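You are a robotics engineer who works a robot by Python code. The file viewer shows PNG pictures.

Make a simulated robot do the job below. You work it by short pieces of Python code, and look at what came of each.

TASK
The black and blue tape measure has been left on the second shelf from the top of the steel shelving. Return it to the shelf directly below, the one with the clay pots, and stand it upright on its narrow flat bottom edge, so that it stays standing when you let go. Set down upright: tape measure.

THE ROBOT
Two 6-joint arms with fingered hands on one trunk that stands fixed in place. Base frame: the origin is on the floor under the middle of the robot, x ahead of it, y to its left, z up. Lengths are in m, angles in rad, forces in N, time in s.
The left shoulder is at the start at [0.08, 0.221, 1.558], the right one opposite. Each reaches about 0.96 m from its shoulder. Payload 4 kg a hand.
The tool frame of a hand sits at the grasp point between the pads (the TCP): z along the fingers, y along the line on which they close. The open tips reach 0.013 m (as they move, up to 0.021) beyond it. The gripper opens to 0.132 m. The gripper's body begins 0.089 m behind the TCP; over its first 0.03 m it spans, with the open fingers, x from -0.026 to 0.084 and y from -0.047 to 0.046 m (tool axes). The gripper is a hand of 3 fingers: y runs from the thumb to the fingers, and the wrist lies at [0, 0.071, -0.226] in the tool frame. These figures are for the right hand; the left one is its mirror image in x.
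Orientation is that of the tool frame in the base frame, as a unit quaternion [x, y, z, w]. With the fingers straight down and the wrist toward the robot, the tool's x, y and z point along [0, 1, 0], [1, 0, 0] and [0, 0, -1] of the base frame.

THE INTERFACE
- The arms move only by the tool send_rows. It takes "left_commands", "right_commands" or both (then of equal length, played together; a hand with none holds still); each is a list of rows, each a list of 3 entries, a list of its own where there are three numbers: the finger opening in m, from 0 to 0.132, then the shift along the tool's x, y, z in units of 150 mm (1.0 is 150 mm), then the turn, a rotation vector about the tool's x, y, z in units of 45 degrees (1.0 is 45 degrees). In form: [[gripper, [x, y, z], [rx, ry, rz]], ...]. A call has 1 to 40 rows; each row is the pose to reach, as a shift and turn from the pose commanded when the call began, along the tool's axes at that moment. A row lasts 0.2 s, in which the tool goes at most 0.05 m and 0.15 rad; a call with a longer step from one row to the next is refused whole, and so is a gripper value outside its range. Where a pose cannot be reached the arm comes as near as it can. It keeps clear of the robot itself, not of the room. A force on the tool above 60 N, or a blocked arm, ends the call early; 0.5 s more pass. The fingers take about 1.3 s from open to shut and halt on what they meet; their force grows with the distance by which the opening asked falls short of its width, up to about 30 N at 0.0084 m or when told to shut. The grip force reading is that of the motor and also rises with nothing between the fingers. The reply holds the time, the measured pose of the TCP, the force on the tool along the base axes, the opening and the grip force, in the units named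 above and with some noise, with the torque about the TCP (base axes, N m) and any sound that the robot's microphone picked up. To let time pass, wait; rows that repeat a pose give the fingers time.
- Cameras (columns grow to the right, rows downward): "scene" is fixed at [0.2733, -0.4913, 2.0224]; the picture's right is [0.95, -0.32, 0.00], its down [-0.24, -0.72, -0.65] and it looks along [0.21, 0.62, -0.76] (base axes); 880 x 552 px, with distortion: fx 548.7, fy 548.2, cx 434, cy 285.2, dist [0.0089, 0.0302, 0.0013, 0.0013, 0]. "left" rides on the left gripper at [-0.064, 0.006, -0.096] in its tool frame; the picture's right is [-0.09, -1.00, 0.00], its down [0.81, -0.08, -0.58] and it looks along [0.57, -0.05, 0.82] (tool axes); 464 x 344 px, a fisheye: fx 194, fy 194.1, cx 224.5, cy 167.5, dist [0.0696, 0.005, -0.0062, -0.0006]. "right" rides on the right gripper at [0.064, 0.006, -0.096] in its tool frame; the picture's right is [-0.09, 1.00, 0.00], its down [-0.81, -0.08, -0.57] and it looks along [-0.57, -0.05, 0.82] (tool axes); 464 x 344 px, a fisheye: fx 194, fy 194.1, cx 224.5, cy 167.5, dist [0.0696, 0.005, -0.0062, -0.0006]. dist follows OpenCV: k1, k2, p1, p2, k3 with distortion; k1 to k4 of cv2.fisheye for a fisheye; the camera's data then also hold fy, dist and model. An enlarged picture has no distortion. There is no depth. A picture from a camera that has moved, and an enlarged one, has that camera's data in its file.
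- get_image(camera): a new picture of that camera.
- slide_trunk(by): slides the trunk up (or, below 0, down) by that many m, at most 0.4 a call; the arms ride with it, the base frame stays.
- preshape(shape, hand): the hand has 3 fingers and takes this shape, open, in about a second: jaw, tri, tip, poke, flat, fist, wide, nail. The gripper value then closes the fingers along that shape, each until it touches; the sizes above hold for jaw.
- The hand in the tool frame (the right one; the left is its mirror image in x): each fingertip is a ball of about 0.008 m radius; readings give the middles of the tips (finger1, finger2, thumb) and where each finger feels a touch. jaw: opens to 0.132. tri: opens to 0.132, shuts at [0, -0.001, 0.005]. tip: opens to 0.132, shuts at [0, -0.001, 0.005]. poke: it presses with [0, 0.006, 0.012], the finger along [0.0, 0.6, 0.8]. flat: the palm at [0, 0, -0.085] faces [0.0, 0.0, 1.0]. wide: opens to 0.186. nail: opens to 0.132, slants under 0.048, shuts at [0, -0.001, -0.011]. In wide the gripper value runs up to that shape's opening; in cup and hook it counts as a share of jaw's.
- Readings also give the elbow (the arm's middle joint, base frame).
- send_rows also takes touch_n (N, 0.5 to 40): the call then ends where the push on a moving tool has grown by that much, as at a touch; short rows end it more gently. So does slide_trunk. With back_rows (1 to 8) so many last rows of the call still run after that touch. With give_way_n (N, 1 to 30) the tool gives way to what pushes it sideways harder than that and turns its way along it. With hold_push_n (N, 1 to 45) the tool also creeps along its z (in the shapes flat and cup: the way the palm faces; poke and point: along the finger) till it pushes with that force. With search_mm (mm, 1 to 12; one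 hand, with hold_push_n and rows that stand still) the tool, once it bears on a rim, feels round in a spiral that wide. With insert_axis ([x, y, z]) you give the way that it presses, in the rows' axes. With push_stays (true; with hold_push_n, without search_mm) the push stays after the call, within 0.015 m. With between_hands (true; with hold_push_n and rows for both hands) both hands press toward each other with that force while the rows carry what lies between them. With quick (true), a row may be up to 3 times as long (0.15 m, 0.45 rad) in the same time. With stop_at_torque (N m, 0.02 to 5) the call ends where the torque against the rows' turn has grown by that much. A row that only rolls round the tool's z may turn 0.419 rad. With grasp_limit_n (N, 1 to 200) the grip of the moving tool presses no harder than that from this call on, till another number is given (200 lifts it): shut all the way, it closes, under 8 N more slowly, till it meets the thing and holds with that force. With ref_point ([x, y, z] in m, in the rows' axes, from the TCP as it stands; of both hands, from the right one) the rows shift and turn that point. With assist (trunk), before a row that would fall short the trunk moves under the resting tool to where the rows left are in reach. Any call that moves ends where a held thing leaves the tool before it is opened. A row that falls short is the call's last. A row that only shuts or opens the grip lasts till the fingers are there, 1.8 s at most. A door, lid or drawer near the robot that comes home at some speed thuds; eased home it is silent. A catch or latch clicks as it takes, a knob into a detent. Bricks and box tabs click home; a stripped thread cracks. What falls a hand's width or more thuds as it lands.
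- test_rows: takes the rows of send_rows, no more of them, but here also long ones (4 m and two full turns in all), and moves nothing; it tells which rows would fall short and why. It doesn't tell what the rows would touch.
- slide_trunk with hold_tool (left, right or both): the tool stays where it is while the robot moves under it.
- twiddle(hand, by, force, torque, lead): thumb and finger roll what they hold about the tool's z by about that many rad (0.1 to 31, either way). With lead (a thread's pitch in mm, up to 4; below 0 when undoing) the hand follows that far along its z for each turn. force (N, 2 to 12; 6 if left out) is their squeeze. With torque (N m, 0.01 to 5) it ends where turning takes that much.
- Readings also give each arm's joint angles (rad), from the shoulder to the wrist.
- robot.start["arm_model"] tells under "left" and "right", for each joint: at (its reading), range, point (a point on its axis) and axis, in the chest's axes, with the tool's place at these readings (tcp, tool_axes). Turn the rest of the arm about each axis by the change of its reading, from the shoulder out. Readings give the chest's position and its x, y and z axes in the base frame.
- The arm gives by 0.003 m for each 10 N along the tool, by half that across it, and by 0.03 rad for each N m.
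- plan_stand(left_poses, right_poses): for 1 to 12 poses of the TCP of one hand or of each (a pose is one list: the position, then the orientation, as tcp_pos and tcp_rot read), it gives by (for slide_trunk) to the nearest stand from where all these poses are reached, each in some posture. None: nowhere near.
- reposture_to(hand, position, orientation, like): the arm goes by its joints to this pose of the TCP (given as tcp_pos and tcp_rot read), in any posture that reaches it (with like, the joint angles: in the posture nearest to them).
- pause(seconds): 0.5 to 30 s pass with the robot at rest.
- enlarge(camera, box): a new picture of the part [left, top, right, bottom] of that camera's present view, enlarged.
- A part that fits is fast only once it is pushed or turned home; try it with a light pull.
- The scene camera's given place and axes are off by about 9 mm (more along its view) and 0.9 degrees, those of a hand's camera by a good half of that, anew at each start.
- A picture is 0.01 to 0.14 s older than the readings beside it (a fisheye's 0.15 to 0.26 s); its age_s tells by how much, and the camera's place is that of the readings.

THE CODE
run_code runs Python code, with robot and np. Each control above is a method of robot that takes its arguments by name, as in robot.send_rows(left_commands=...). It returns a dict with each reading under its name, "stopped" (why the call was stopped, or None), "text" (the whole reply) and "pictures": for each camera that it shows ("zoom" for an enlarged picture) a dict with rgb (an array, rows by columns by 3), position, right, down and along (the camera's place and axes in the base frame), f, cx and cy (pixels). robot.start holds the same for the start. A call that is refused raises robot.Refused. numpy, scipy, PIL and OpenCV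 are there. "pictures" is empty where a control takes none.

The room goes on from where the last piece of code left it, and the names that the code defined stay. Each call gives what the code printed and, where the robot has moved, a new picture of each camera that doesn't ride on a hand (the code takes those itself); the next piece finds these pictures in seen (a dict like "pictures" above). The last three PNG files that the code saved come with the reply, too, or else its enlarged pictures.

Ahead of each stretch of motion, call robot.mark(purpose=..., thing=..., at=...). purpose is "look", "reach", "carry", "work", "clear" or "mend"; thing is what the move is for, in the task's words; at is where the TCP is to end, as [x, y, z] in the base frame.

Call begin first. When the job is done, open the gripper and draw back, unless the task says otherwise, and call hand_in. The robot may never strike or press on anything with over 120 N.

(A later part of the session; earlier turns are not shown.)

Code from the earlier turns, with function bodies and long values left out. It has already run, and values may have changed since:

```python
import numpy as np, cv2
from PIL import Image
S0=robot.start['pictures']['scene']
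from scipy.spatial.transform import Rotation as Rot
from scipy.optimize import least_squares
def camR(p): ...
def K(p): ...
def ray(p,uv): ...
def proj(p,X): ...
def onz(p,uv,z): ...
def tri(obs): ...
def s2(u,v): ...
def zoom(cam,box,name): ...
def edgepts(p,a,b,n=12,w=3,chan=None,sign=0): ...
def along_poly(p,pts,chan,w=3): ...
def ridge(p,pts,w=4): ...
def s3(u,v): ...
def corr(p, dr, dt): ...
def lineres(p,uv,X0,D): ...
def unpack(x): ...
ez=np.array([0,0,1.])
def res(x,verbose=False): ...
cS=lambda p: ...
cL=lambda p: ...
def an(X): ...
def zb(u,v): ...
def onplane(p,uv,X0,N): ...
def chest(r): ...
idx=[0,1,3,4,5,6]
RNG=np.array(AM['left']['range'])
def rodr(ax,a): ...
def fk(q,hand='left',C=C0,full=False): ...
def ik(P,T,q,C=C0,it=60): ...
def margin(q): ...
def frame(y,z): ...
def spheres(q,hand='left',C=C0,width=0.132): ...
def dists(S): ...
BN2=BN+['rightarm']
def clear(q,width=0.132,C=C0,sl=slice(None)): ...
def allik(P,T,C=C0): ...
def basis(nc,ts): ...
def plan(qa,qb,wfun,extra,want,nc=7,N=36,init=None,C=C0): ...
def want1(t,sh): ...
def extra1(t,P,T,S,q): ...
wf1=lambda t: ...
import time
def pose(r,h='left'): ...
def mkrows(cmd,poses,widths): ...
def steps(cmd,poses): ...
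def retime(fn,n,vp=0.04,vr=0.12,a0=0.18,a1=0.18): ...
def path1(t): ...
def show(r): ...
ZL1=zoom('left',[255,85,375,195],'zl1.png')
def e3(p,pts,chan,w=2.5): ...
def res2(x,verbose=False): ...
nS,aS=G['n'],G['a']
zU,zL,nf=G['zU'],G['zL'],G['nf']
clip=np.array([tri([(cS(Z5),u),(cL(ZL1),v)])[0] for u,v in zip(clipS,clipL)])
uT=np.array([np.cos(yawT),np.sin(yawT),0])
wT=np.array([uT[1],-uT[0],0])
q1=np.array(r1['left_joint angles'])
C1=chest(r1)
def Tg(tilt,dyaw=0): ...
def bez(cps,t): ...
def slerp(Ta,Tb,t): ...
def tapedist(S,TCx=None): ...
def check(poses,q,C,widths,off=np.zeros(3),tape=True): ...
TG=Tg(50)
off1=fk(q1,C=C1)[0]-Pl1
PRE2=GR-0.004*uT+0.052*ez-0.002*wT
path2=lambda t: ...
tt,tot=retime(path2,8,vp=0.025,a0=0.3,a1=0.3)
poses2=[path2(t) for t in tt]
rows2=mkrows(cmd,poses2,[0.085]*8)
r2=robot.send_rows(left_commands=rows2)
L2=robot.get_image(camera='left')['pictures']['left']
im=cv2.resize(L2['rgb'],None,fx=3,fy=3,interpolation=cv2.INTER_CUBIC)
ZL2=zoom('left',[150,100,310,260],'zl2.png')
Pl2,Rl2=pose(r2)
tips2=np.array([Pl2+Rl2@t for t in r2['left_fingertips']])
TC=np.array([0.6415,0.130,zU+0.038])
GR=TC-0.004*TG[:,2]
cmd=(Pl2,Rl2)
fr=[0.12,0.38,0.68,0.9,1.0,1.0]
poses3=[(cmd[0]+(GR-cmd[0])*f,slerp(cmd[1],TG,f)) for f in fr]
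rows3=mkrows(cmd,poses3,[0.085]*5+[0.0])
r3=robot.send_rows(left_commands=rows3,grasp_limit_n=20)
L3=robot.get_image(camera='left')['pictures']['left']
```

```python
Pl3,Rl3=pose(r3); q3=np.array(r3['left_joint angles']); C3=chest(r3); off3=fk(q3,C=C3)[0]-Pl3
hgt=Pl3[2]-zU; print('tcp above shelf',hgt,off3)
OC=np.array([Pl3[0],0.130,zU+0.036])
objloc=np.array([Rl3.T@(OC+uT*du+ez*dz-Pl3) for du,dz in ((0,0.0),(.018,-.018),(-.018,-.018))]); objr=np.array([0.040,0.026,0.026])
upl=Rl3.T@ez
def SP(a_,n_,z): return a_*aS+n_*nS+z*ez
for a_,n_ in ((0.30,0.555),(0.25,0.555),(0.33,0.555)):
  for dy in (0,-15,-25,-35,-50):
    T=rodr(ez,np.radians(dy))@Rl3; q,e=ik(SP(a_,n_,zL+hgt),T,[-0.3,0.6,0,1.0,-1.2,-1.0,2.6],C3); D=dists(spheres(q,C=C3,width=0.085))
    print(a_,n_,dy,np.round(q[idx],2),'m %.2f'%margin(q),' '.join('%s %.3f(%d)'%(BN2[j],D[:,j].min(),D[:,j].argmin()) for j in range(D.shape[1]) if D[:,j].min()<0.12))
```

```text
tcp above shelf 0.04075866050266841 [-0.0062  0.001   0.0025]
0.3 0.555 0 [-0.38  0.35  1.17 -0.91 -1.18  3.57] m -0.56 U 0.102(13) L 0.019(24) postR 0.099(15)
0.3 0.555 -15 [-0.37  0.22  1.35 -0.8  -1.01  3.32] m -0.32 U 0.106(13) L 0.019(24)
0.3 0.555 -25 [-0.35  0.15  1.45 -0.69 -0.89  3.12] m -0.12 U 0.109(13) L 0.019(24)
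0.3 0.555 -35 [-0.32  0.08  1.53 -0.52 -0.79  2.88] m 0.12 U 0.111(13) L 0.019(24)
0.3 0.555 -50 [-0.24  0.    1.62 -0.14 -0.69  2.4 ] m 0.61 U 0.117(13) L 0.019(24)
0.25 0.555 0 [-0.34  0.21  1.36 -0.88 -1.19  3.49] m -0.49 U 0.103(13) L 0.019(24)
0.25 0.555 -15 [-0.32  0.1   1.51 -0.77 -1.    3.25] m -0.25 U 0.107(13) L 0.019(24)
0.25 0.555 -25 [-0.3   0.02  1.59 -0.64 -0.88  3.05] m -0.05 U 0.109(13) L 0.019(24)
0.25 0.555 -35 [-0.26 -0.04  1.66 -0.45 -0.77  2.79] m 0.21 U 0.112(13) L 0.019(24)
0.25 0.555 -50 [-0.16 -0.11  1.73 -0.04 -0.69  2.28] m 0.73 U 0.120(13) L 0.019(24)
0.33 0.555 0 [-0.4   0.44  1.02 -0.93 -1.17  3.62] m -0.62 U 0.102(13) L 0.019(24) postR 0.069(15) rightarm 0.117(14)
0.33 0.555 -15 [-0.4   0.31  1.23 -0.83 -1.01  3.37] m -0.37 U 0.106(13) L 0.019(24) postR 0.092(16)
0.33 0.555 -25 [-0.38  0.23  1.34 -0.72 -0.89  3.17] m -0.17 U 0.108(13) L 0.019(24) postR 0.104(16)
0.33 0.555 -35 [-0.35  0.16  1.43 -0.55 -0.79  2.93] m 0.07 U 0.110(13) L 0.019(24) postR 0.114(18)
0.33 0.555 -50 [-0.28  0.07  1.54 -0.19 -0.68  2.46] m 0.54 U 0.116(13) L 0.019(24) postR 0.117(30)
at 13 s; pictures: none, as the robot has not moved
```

```python
TP_=rodr(ez,np.radians(-48))@Rl3
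PLACE=SP(0.315,0.555,zL+hgt); HOV=PLACE+0.014*ez
def anz(a_,n_,z): return SP(a_,n_,z)
Ncp=9; ts=np.linspace(0,1,34); Bm=basis(Ncp,ts)
sA=an(Pl3)[0]; sB=an(HOV)[0]
def cps(x):
    c=np.zeros((Ncp,4)); c[0]=np.r_[sA,0]; c[1]=np.r_[sA+[-0.002,-0.002,0.03],0]; c[-1]=np.r_[sB,-48/100]; c[-2]=np.r_[sB+[0,-0.004,0.035],-48/100]
    c[2:-2]=x.reshape(-1,4); return c
def topose(v): return SP(*v[:3]),rodr(ez,np.radians(v[3]*100))@Rl3
qc=[None]*len(ts)
def allS(P,T,q,wd=0.032):
    S=spheres(q,C=C3,width=wd); S[:,:3]-=off3
    return np.vstack([S,np.c_[P+objloc@T.T,objr]])
def f(x):
    V=Bm@cps(x); r=[]; q=q3
    for i,(t,v) in enumerate(zip(ts,V)):
        P,T=topose(v); q,e=ik(P+off3,T,q if qc[i] is None else qc[i],C3,it=8); qc[i]=q
        D=dists(allS(P,T,q)); W=np.full(D.shape,0.05); W[:,-1]=0.07
        if t<0.2: W[20:,0]=0.0 if t<0.1 else 0.02; W[:,3]=0.035
        elif t<0.3: W[20:,0]=0.03
        if t>0.8: W[20:,1]=0.0 if t>0.9 else 0.025
        r.append(np.maximum(W-D,0).max(1)*4)
        r.append(np.maximum(0.10-np.minimum(q-RNG[:,0],RNG[:,1]-q)[idx],0)*1.5); r.append([max(0,q[5]+0.6)])
    dV=np.diff(V,axis=0)*[1,1,1,0.4]
    r+=[dV.ravel()*2,np.diff(dV,axis=0).ravel()*8]
    return np.concatenate([np.ravel(a) for a in r])
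xi=np.array([[0.35,0.47,1.47,-0.1],[0.34,0.35,1.45,-0.35],[0.33,0.33,1.27,-0.5],[0.32,0.40,1.1,-0.5],[0.315,0.52,1.05,-0.48]]).ravel()
s=least_squares(f,xi,max_nfev=25,diff_step=1e-3); cp4=cps(s.x); print(s.cost,cp4)
path4=lambda t: topose(basis(Ncp,[t])[0]@cp4)
tt,tot=retime(path4,26,vp=0.04,a0=0.22,a1=0.25); poses4=[path4(t) for t in tt]; print(tot)
q=q3
for P,T in poses4:
    q,e=ik(P+off3,T,q,C3); D=dists(allS(P,T,q))
    print(np.round(an(P)[0],3),np.round(q[idx],2),'m %.2f'%margin(q),' '.join('%s %.3f(%d)'%(BN2[j],D[:,j].min(),D[:,j].argmin()) for j in range(D.shape[1]) if D[:,j].min()<0.09))
cmd=(Pl3,Rl3); rows4=mkrows(cmd,poses4,[0.0]*26); print(steps(cmd,poses4).T)
print(robot.test_rows(left_commands=rows4)['text'])
```

```text
0.05134010800534423 [[ 0.3678  0.5433  1.4141  0.    ]
 [ 0.3658  0.5413  1.4441  0.    ]
 [ 0.3991  0.4506  1.4621 -0.1493]
 [ 0.3951  0.3358  1.418  -0.3255]
 [ 0.3546  0.3523  1.3059 -0.4289]
 [ 0.3253  0.3886  1.1833 -0.4889]
 [ 0.3181  0.4809  1.0897 -0.4855]
 [ 0.315   0.551   1.0397 -0.48  ]
 [ 0.315   0.555   1.0047 -0.48  ]]
18.268927525258544
[0.368 0.543 1.419] [-0.45  0.88  1.59 -0.9  -1.85  2.87] m 0.13 U -0.003(33) postR 0.032(15)
[0.369 0.537 1.431] [-0.46  0.9   1.6  -0.9  -1.87  2.85] m 0.14 U 0.009(33) postR 0.032(15)
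[0.373 0.521 1.442] [-0.5   0.91  1.63 -0.9  -1.88  2.81] m 0.13 U 0.020(33) postR 0.035(15)
[0.38  0.498 1.448] [-0.54  0.9   1.66 -0.9  -1.9   2.78] m 0.11 U 0.026(33) postR 0.034(16)
[0.387 0.47  1.451] [-0.59  0.89  1.71 -0.89 -1.91  2.74] m 0.10 U 0.029(33) postR 0.039(18)
[0.392 0.441 1.449] [-0.65  0.87  1.76 -0.88 -1.91  2.71] m 0.09 U 0.027(33) postR 0.051(18)
[0.395 0.412 1.443] [-0.71  0.83  1.81 -0.87 -1.92  2.69] m 0.09 U 0.024(33) postR 0.065(30) rightarm 0.083(7)
[0.395 0.385 1.432] [-0.76  0.79  1.87 -0.85 -1.92  2.67] m 0.09 U 0.031(33) postR 0.085(29) rightarm 0.070(7)
[0.391 0.362 1.413] [-0.81  0.72  1.94 -0.82 -1.91  2.65] m 0.10 U 0.043(33) rightarm 0.066(7)
[0.383 0.349 1.386] [-0.84  0.63  2.01 -0.78 -1.88  2.65] m 0.13 U 0.053(33) rightarm 0.072(8)
[0.373 0.347 1.356] [-0.84  0.53  2.08 -0.73 -1.83  2.65] m 0.17 U 0.055(33) rightarm 0.082(8)
[0.363 0.351 1.324] [-0.83  0.43  2.13 -0.68 -1.77  2.66] m 0.23 U 0.055(32)
[0.353 0.358 1.292] [-0.81  0.33  2.16 -0.63 -1.7   2.67] m 0.30 U 0.058(32)
[0.345 0.367 1.261] [-0.78  0.24  2.18 -0.58 -1.62  2.68] m 0.32 U 0.069(32) rightarm 0.077(14)
[0.337 0.378 1.23 ] [-0.75  0.16  2.18 -0.53 -1.53  2.69] m 0.31 U 0.065(19) rightarm 0.069(14)
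[0.331 0.392 1.199] [-0.7   0.09  2.16 -0.49 -1.43  2.7 ] m 0.31 U 0.052(19) rightarm 0.069(14)
[0.326 0.409 1.171] [-0.65  0.04  2.13 -0.45 -1.33  2.69] m 0.31 U 0.045(19) rightarm 0.077(14)
[0.323 0.43  1.144] [-0.59  0.01  2.08 -0.41 -1.23  2.67] m 0.33 U 0.051(19)
[0.321 0.453 1.12 ] [-0.52 -0.01  2.02 -0.37 -1.14  2.64] m 0.36 U 0.068(19)
[0.319 0.478 1.097] [-0.46 -0.02  1.96 -0.33 -1.06  2.6 ] m 0.40 U 0.062(13)
[0.317 0.503 1.076] [-0.39 -0.01  1.89 -0.29 -0.98  2.56] m 0.44 U 0.056(13) L 0.077(33)
[0.316 0.525 1.056] [-0.34  0.    1.81 -0.25 -0.91  2.52] m 0.48 U 0.060(13) L 0.057(33)
[0.315 0.542 1.037] [-0.3   0.02  1.74 -0.22 -0.84  2.5 ] m 0.51 U 0.073(13) L 0.038(33)
[0.315 0.551 1.02 ] [-0.28  0.03  1.69 -0.21 -0.79  2.48] m 0.52 U 0.087(13) L 0.021(33)
[0.315 0.554 1.009] [-0.27  0.03  1.65 -0.21 -0.75  2.48] m 0.52 L 0.010(33)
[0.315 0.555 1.005] [-0.27  0.03  1.64 -0.21 -0.74  2.49] m 0.52 L 0.006(33)
[[0.0047 0.0134 0.02   0.0248 0.0281 0.0296 0.0297 0.0296 0.0296 0.0306
  0.0326 0.0334 0.0337 0.0338 0.0338 0.0339 0.0339 0.0339 0.0339 0.0338
  0.0328 0.0299 0.0252 0.0191 0.0119 0.004 ]
 [0.0011 0.0155 0.0439 0.0644 0.0762 0.0809 0.0811 0.0814 0.0811 0.0755
  0.0613 0.048  0.0393 0.033  0.0266 0.0198 0.0123 0.0057 0.001  0.0018
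  0.0027 0.0026 0.002  0.0011 0.0003 0.    ]]
every row is in reach
left fingertips at the last pose, as now bent (base frame): [[0.608, 0.196, 1.009], [0.596, 0.183, 0.993], [0.633, 0.159, 1.002]]
at 13 s; pictures: scene
```

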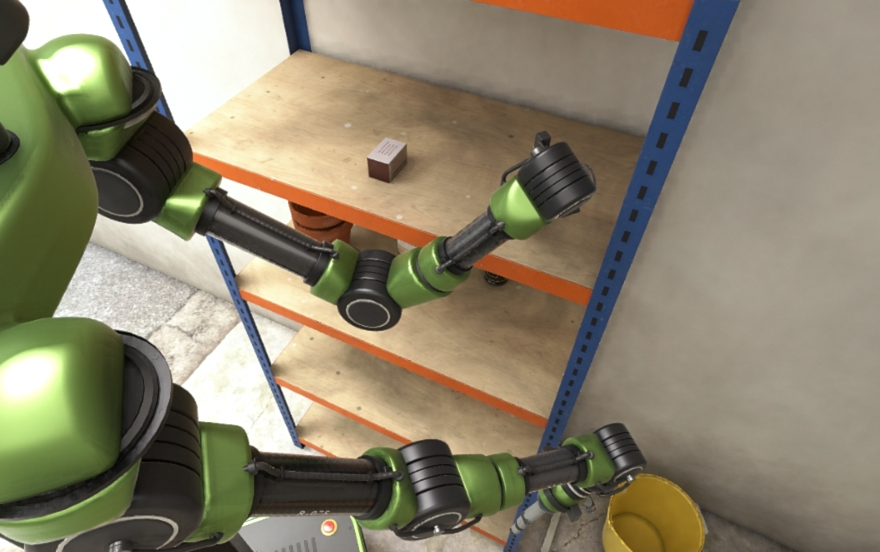

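```python
print('spot in scene',proj(cS(S0),SP(0.315,0.555,zL)))
robot.mark(purpose='carry',thing='tape measure',at=[float(v) for v in PLACE])
r4=robot.send_rows(left_commands=rows4); show(r4); print('target',HOV,Rot.from_matrix(TP_).as_quat())
L4=robot.get_image(camera='left')['pictures']['left']
Image.fromarray(L4['rgb']).resize((1392,1032),Image.BICUBIC).save('l4.png')
ZL4=zoom('left',[130,70,330,270],'zl4.png')
Z6=zoom('scene',[410,255,550,365],'z6.png')
Pl4,Rl4=pose(r4); print('up in hand',Rl4@upl)
```

```text
spot in scene [480.4675 346.9016]
stopped None
  time 19.7
  left_tcp_pos [0.6159, 0.1716, 1.0053]
  left_tcp_rot [-0.373, 0.862, 0.139, 0.314]
  left_ft_force [-0.5, -0.1, -2.4]
  left_torque [-0.02, 0.05, -0.02]
  left_width 0.0284
  left_grasp_force 20.1
  left_shape jaw
  left_fingertips [[-0.0125, 0.0223, 0.0047], [0.0118, 0.022, 0.0044], [-0.0001, -0.0215, 0.0032]]
  left_touch [[-0.0104, 0.0166, 0.0052], [0.0119, 0.0171, 0.0054], [-0.0005, -0.0145, 0.002]]
  left_joint angles [-0.272, 0.038, 0.0, 1.627, -0.209, -0.738, 2.478]
  left_elbow [0.13, 0.2063, 1.1867]
  left joints allow a turn about the tool's z of [2.618, -0.175]
  chest position [0.0051, 0.0003, 1.5581]
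  chest axes [[1.0, 0.0, -0.0031], [0.0, 1.0, 0.0001], [0.0031, -0.0001, 1.0]]
target [0.6143 0.1729 1.0047] [-0.3754  0.8614  0.1376  0.3132]
zl4.png {'position': array([0.603 , 0.1652, 1.1194]), 'right': array([ 0.7746, -0.6299,  0.0571]), 'down': array([-0.6249, -0.7762, -0.0841]), 'along': array([ 0.0973,  0.0294, -0.9948]), 'f': 382.7, 'cx': 216.9, 'cy': 225.0, 'age_s': 0.233, 'rgb': (464, 464, 3)}
z6.png {'position': array([ 0.2733, -0.4913,  2.0224]), 'right': array([ 0.947 , -0.3214,  0.    ]), 'down': array([-0.2438, -0.7185, -0.6514]), 'along': array([ 0.2094,  0.6169, -0.7587]), 'f': 2733.7, 'cx': 211.1, 'cy': 150.6, 'age_s': 0.088, 'rgb': (548, 880, 3)}
up in hand [ 0.0006 -0.0043  1.    ]
at 20 s; pictures: scene, l4.png, zl4.png, z6.png
```

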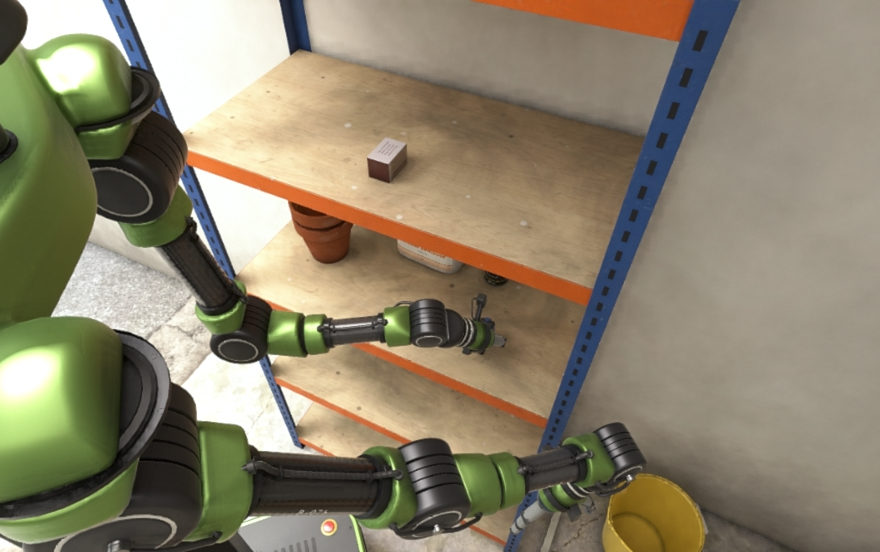

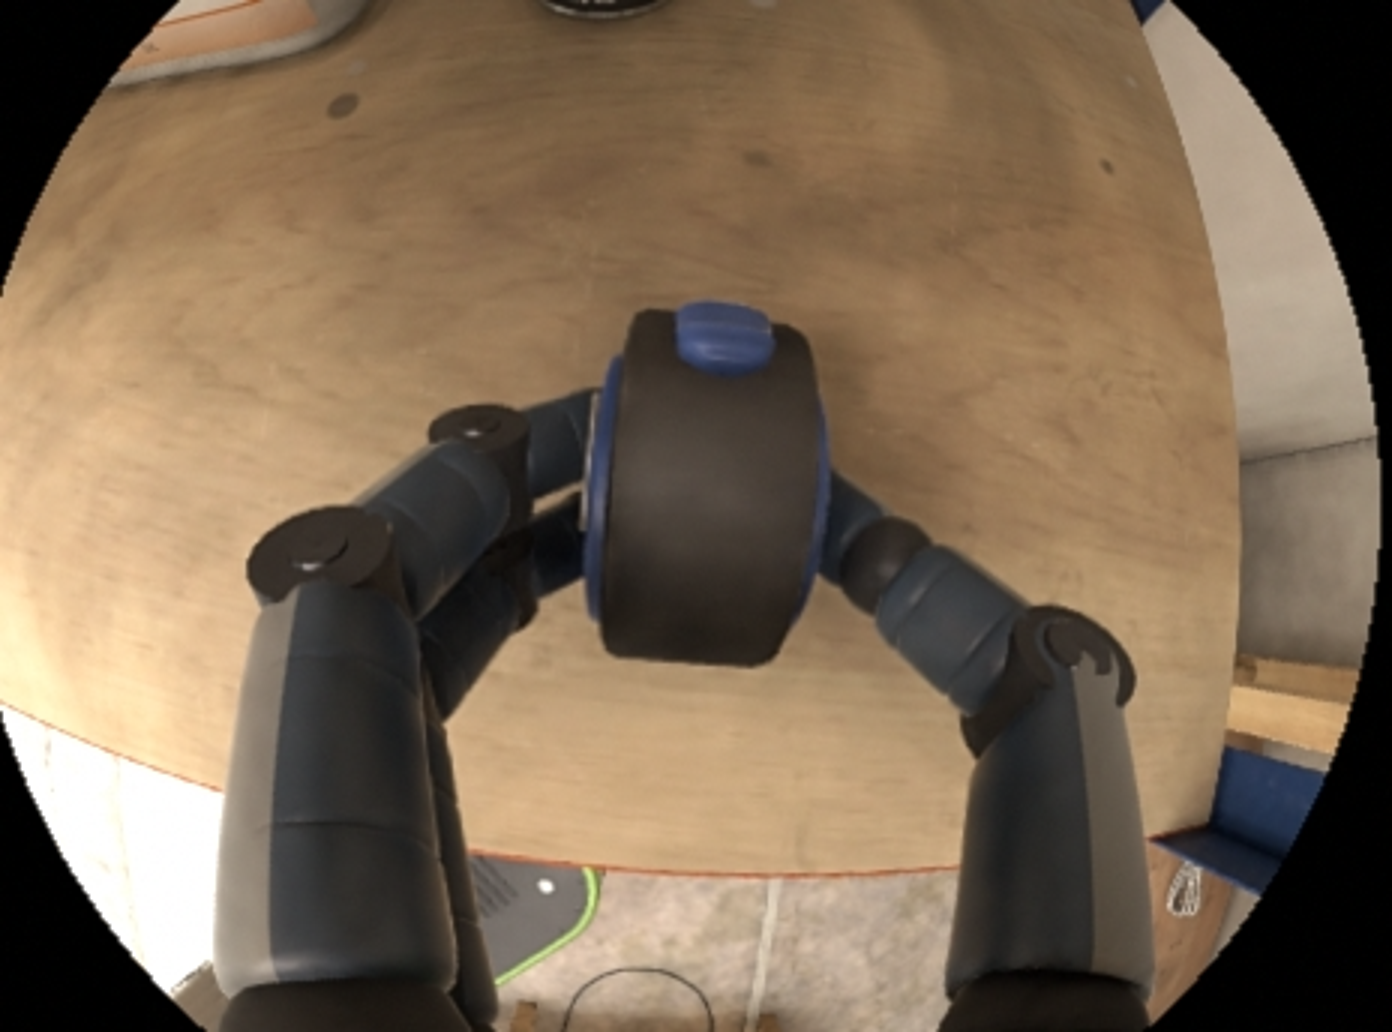

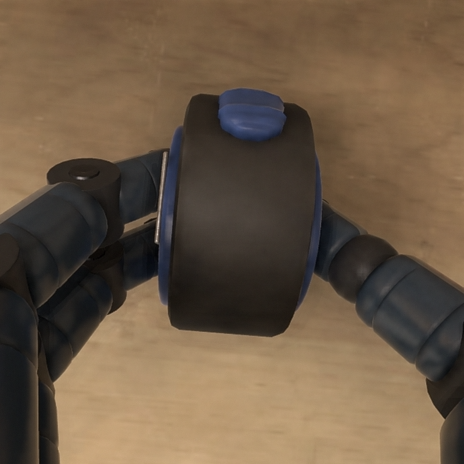

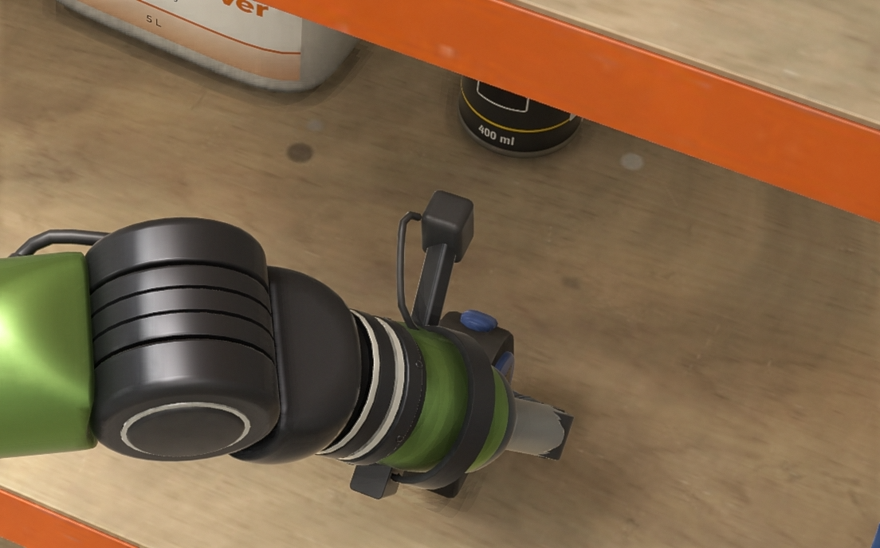

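```python
cmd=(Pl4,Rl4)
dz=[0.004,0.008,0.0105,0.0125,0.014,0.0155,0.017,0.0185,0.02,0.0215,0.023]
Tl=Rot.from_rotvec(np.cross(Rl4@upl,ez)).as_matrix()@Rl4
poses5=[(Pl4-ez*d,slerp(Rl4,Tl,min(1,(i+1)/2))) for i,d in enumerate(dz)]
r5=robot.send_rows(left_commands=mkrows(cmd,poses5,[0.0]*len(dz)),touch_n=3.0); show(r5); print(r5['text'][:300])
Pl5,Rl5=pose(r5); print('expected',PLACE[2],'up',Rl5@upl)
ZL5=zoom('left',[130,70,330,270],'zl5.png')
```

```text
stopped stopped in row 8 (left hand): the force on the tool changed by as much as was asked; the commanded pose now lies on the row's line, as far along as the tool got
  time 21.8
  left_tcp_pos [0.6162, 0.1716, 0.9902]
  left_tcp_rot [-0.375, 0.863, 0.132, 0.313]
  left_ft_force [-1.3, 0.0, -1.4]
  left_torque [-0.02, 0.01, 0.0]
  left_width 0.0285
  left_grasp_force 19.7
  left_shape jaw
  left_fingertips [[-0.0125, 0.0223, 0.0047], [0.0118, 0.022, 0.0044], [-0.0001, -0.0215, 0.0032]]
  left_touch [[-0.0114, 0.0165, 0.0052], [0.0119, 0.0167, 0.0061], [-0.0001, -0.0147, 0.0033]]
  left_joint angles [-0.269, 0.038, 0.0, 1.585, -0.209, -0.693, 2.491]
  left_elbow [0.1304, 0.2101, 1.1856]
  left joints allow a turn about the tool's z of [5.76, -0.175]
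  chest position [0.0051, 0.0003, 1.5581]
  chest axes [[1.0, 0.0, -0.0031], [0.0, 1.0, 0.0001], [0.0031, -0.0001, 1.0]]
time: 21.8
left_tcp_pos: [0.6162, 0.1716, 0.9902]
left_tcp_rot: [-0.375, 0.863, 0.132, 0.313]
left_ft_force: [-1.3, 0.0, -1.4]
left_torque: [-0.02, 0.01, 0.0]
left_width: 0.0285
left_grasp_force: 19.7
left_shape: jaw
left_fingertips: [[-0.0125, 0.0223, 0.0047], [0.0118, 0.022, 0.0044], [-0.0001, -0.
expected 0.9906796385288459 up [-0.0028  0.01    0.9999]
zl5.png {'position': array([0.6043, 0.1653, 1.1044]), 'right': array([ 0.7755, -0.628 ,  0.0658]), 'down': array([-0.6234, -0.778 , -0.0776]), 'along': array([ 0.1   ,  0.0192, -0.9948]), 'f': 382.7, 'cx': 216.9, 'cy': 225.0, 'age_s': 0.241, 'rgb': (464, 464, 3)}
at 22 s; pictures: scene, zl5.png
```

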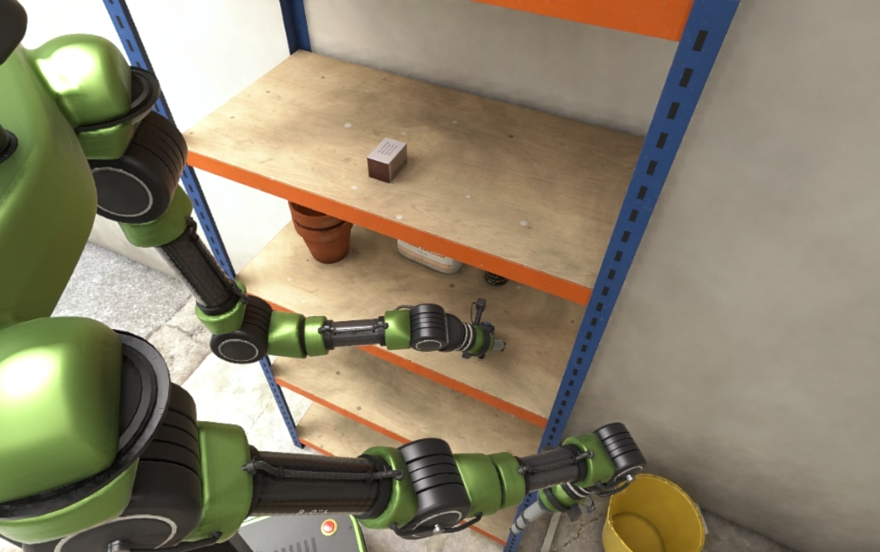

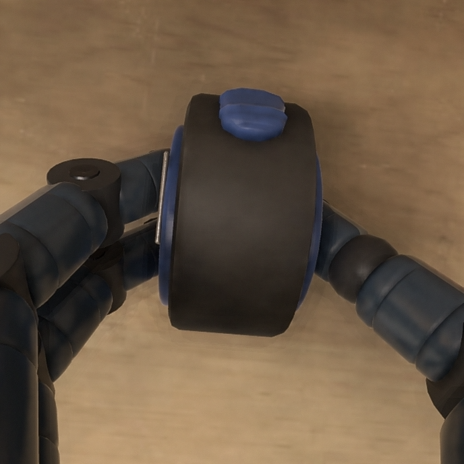

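```python
cmd=(Pl5,Rl5); q5=np.array(r5['left_joint angles']); C5=chest(r5); off5=fk(q5,C=C5)[0]-Pl5
zt=Rl5[:,2]; uh=zt*[1,1,0]; uh/=np.linalg.norm(uh)
END=Pl5-0.15*uh+0.11*ez
path6=lambda t:(bez([Pl5,Pl5-0.08*zt,END],t),Rl5)
tt,tot=retime(path6,9,a0=0.4,a1=0.35); poses6=[cmd]+[path6(t) for t in tt]
check(poses6,q5,C5,[0.09]*10,off5,tape=False)
rows6=mkrows(cmd,poses6,[0.09]*10); print(steps(cmd,poses6).T)
t=robot.test_rows(left_commands=rows6); print(t['text'])
if 'every row is in reach' in t['text']:
    robot.mark(purpose='clear',thing='tape measure',at=[float(v) for v in END])
    r6=robot.send_rows(left_commands=rows6); show(r6)
    L6=robot.get_image(camera='left')['pictures']['left']
    Image.fromarray(L6['rgb']).resize((1392,1032),Image.BICUBIC).save('l6.png')
    Z7=zoom('scene',[420,285,540,385],'z7.png')
```

```text
[0.616 0.172 0.99 ] [-0.27  0.04  1.59 -0.21 -0.7   2.49] m 0.51 L 0.018(24) 
[0.613 0.169 0.995] [-0.28  0.03  1.61 -0.21 -0.71  2.5 ] m 0.50 L 0.023(24) 
[0.605 0.16  1.008] [-0.3   0.02  1.66 -0.23 -0.76  2.52] m 0.48 L 0.036(24) 
[0.593 0.147 1.025] [-0.35 -0.    1.73 -0.27 -0.82  2.56] m 0.44 L 0.053(24) 
[0.578 0.131 1.043] [-0.4  -0.02  1.8  -0.31 -0.88  2.61] m 0.39 L 0.071(24) 
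[0.562 0.114 1.06 ] [-0.46 -0.03  1.87 -0.35 -0.95  2.66] m 0.34  
[0.545 0.097 1.075] [-0.52 -0.04  1.92 -0.4  -1.02  2.71] m 0.29  
[0.529 0.08  1.088] [-0.59 -0.05  1.97 -0.44 -1.08  2.75] m 0.25  
[0.517 0.068 1.097] [-0.64 -0.05  2.   -0.47 -1.12  2.79] m 0.22  
[0.513 0.063 1.1  ] [-0.65 -0.05  2.01 -0.48 -1.14  2.8 ] m 0.21 rightarm 0.078(14) 
[[0.     0.0062 0.0173 0.0252 0.0284 0.0286 0.0286 0.0268 0.0192 0.0069]
 [0.     0.     0.     0.     0.     0.     0.     0.     0.     0.    ]]
every row is in reach
left fingertips at the last pose, as now bent (base frame): [[0.505, 0.086, 1.104], [0.493, 0.073, 1.088], [0.529, 0.049, 1.098]]
stopped None
  time 25.4
  left_tcp_pos [0.5109, 0.0624, 1.1002]
  left_tcp_rot [-0.375, 0.862, 0.132, 0.314]
  left_ft_force [0.4, -0.2, 0.5]
  left_torque [0.0, 0.03, -0.01]
  left_width 0.0901
  left_grasp_force 0.0
  left_shape jaw
  left_fingertips [[-0.0121, 0.053, 0.0048], [0.0119, 0.0524, 0.0046], [0.0005, -0.0542, 0.0046]]
  left_joint angles [-0.658, -0.049, 0.0, 2.0, -0.492, -1.127, 2.803]
  left_elbow [0.0969, 0.2129, 1.1835]
  left joints allow a turn about the tool's z of [1.396, 0.0]
  chest position [0.0036, -0.0004, 1.5589]
  chest axes [[1.0, 0.0, -0.0026], [0.0, 1.0, 0.0004], [0.0026, -0.0004, 1.0]]
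z7.png {'position': array([ 0.2733, -0.4913,  2.0224]), 'right': array([ 0.947 , -0.3214,  0.    ]), 'down': array([-0.2438, -0.7185, -0.6514]), 'along': array([ 0.2094,  0.6169, -0.7587]), 'f': 3008.4, 'cx': 188.0, 'cy': 1.3, 'age_s': 0.076, 'rgb': (548, 880, 3)}
at 25 s; pictures: scene, l6.png, z7.png
```

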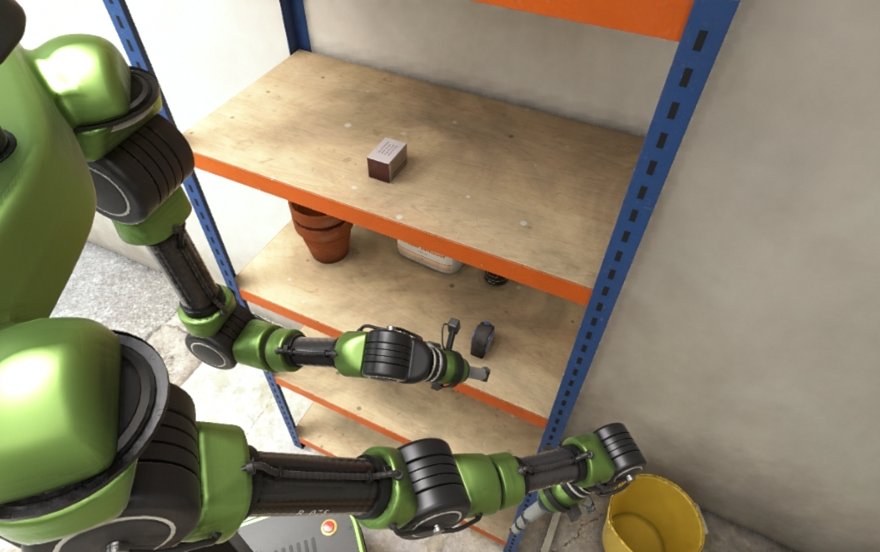

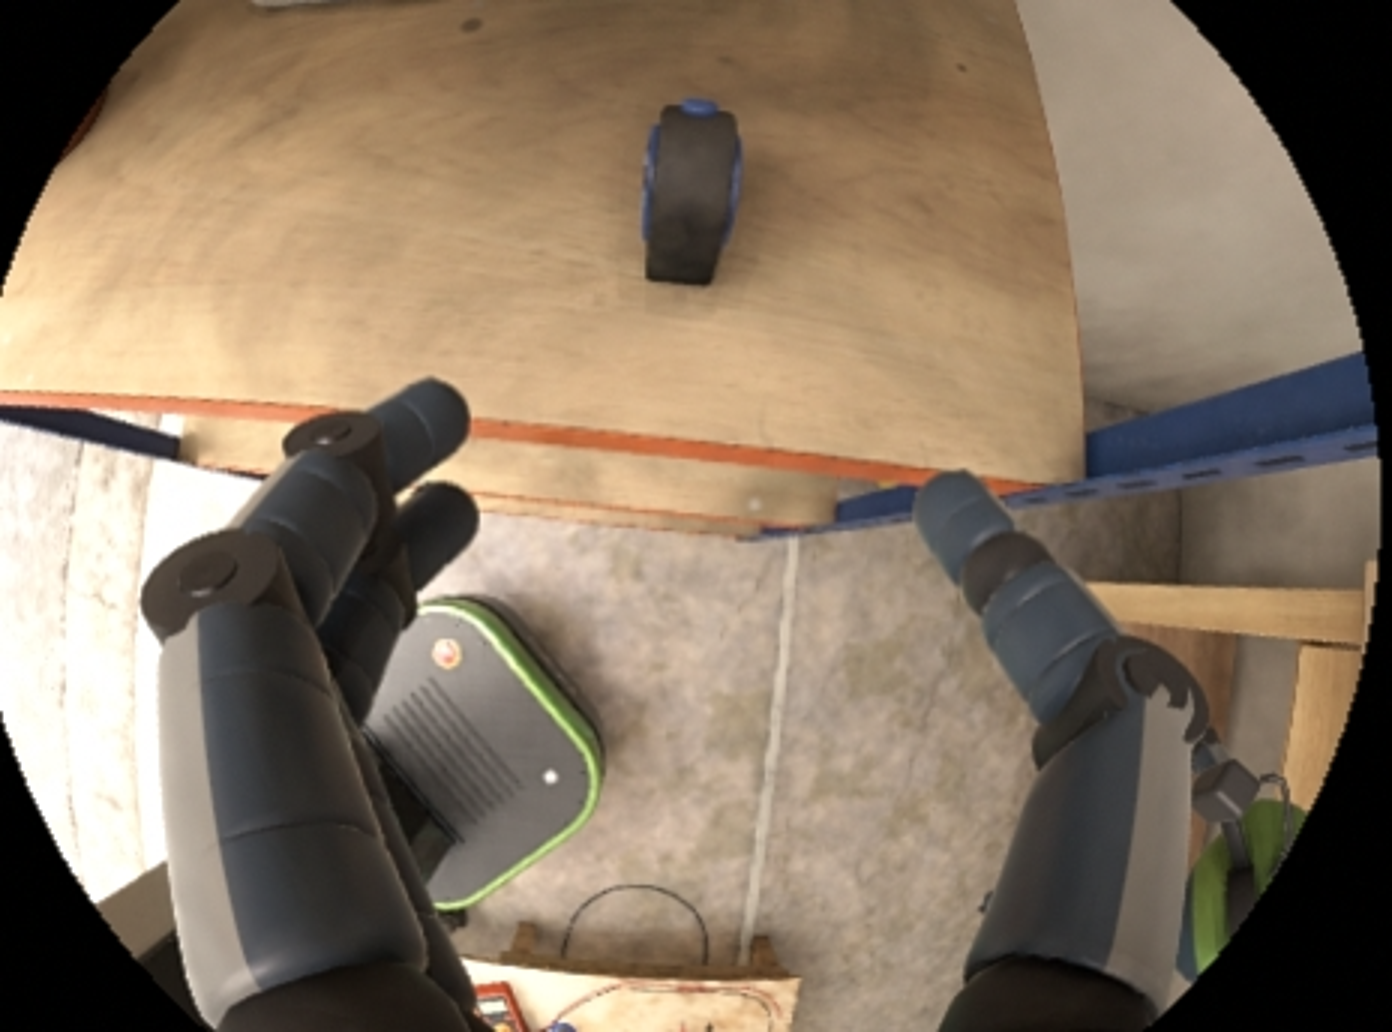

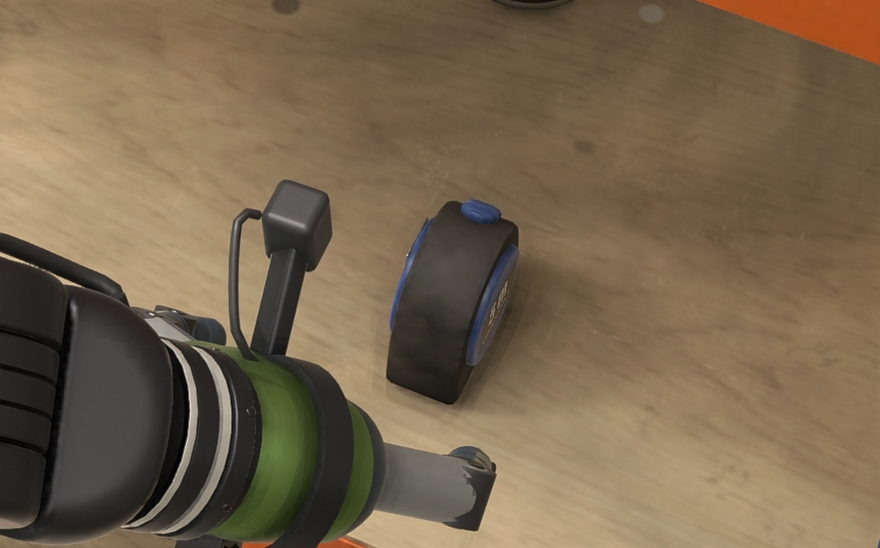

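```python
time.sleep(2)
Z8=zoom('scene',[420,285,540,385],'z8.png')
print('change',np.abs(Z8['rgb'].astype(float)-Z7['rgb'])[190:410,380:530].mean())
X,e=tri([(cS(Z8),(481,211)),(cL(L6),s3(699,106))]); print('button',an(X),'above shelf',X[2]-zL,'(before pick-up',1.4393-zU,')',e)
print('rear corners',an(onz(cS(Z8),[(387,381),(453,404)],zL)),'front edge n',nf)
Sf=robot.get_image(camera='scene')['pictures']['scene']
Image.fromarray(np.hstack([cv2.resize(p['rgb'][120:310,270:560],None,fx=3,fy=3,interpolation=cv2.INTER_CUBIC) for p in (S0,Sf)])).save('cmp.png')
```

```text
z8.png {'position': array([ 0.2733, -0.4913,  2.0224]), 'right': array([ 0.947 , -0.3214,  0.    ]), 'down': array([-0.2438, -0.7185, -0.6514]), 'along': array([ 0.2094,  0.6169, -0.7587]), 'f': 3008.4, 'cx': 188.0, 'cy': 1.3, 'age_s': 0.076, 'rgb': (548, 880, 3)}
change 0.8103535353535354
button [[0.3155 0.5843 1.0072]] above shelf 0.057318105047153844 (before pick-up 0.06595866050266852 ) [0.0006397637932039566, 0.0006397637932039923]
rear corners [[0.3023 0.5252 0.9499]
 [0.3317 0.5269 0.9499]] front edge n 0.44864488337408914
at 25 s; pictures: z8.png, cmp.png
```

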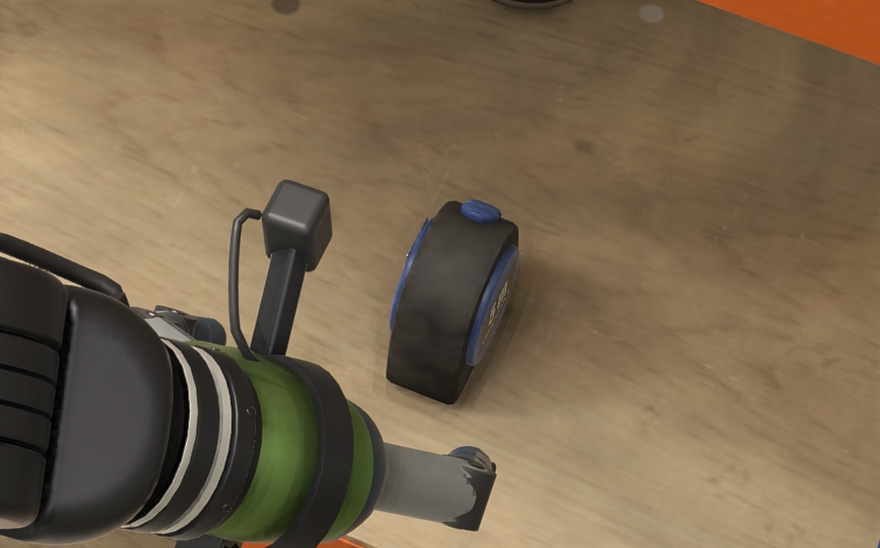

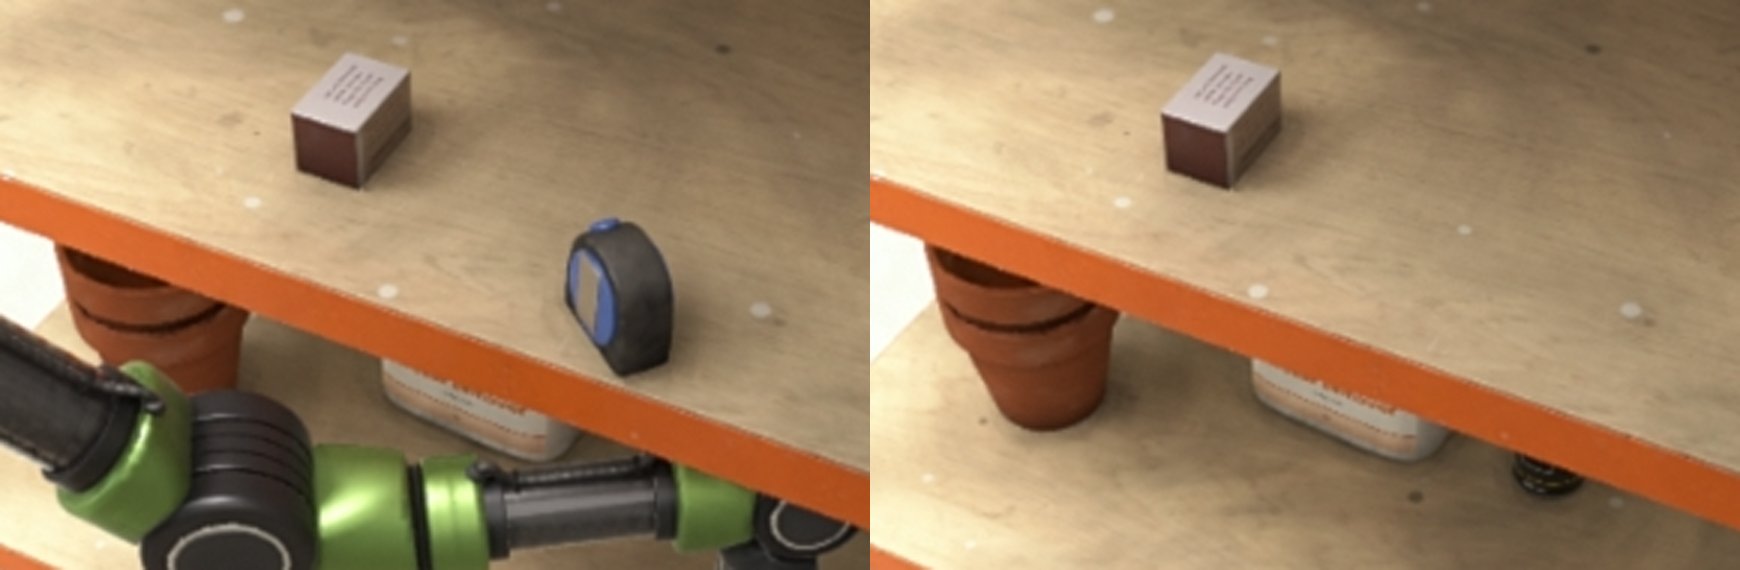

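Request:
hand_in()

```text
Handed in.
```

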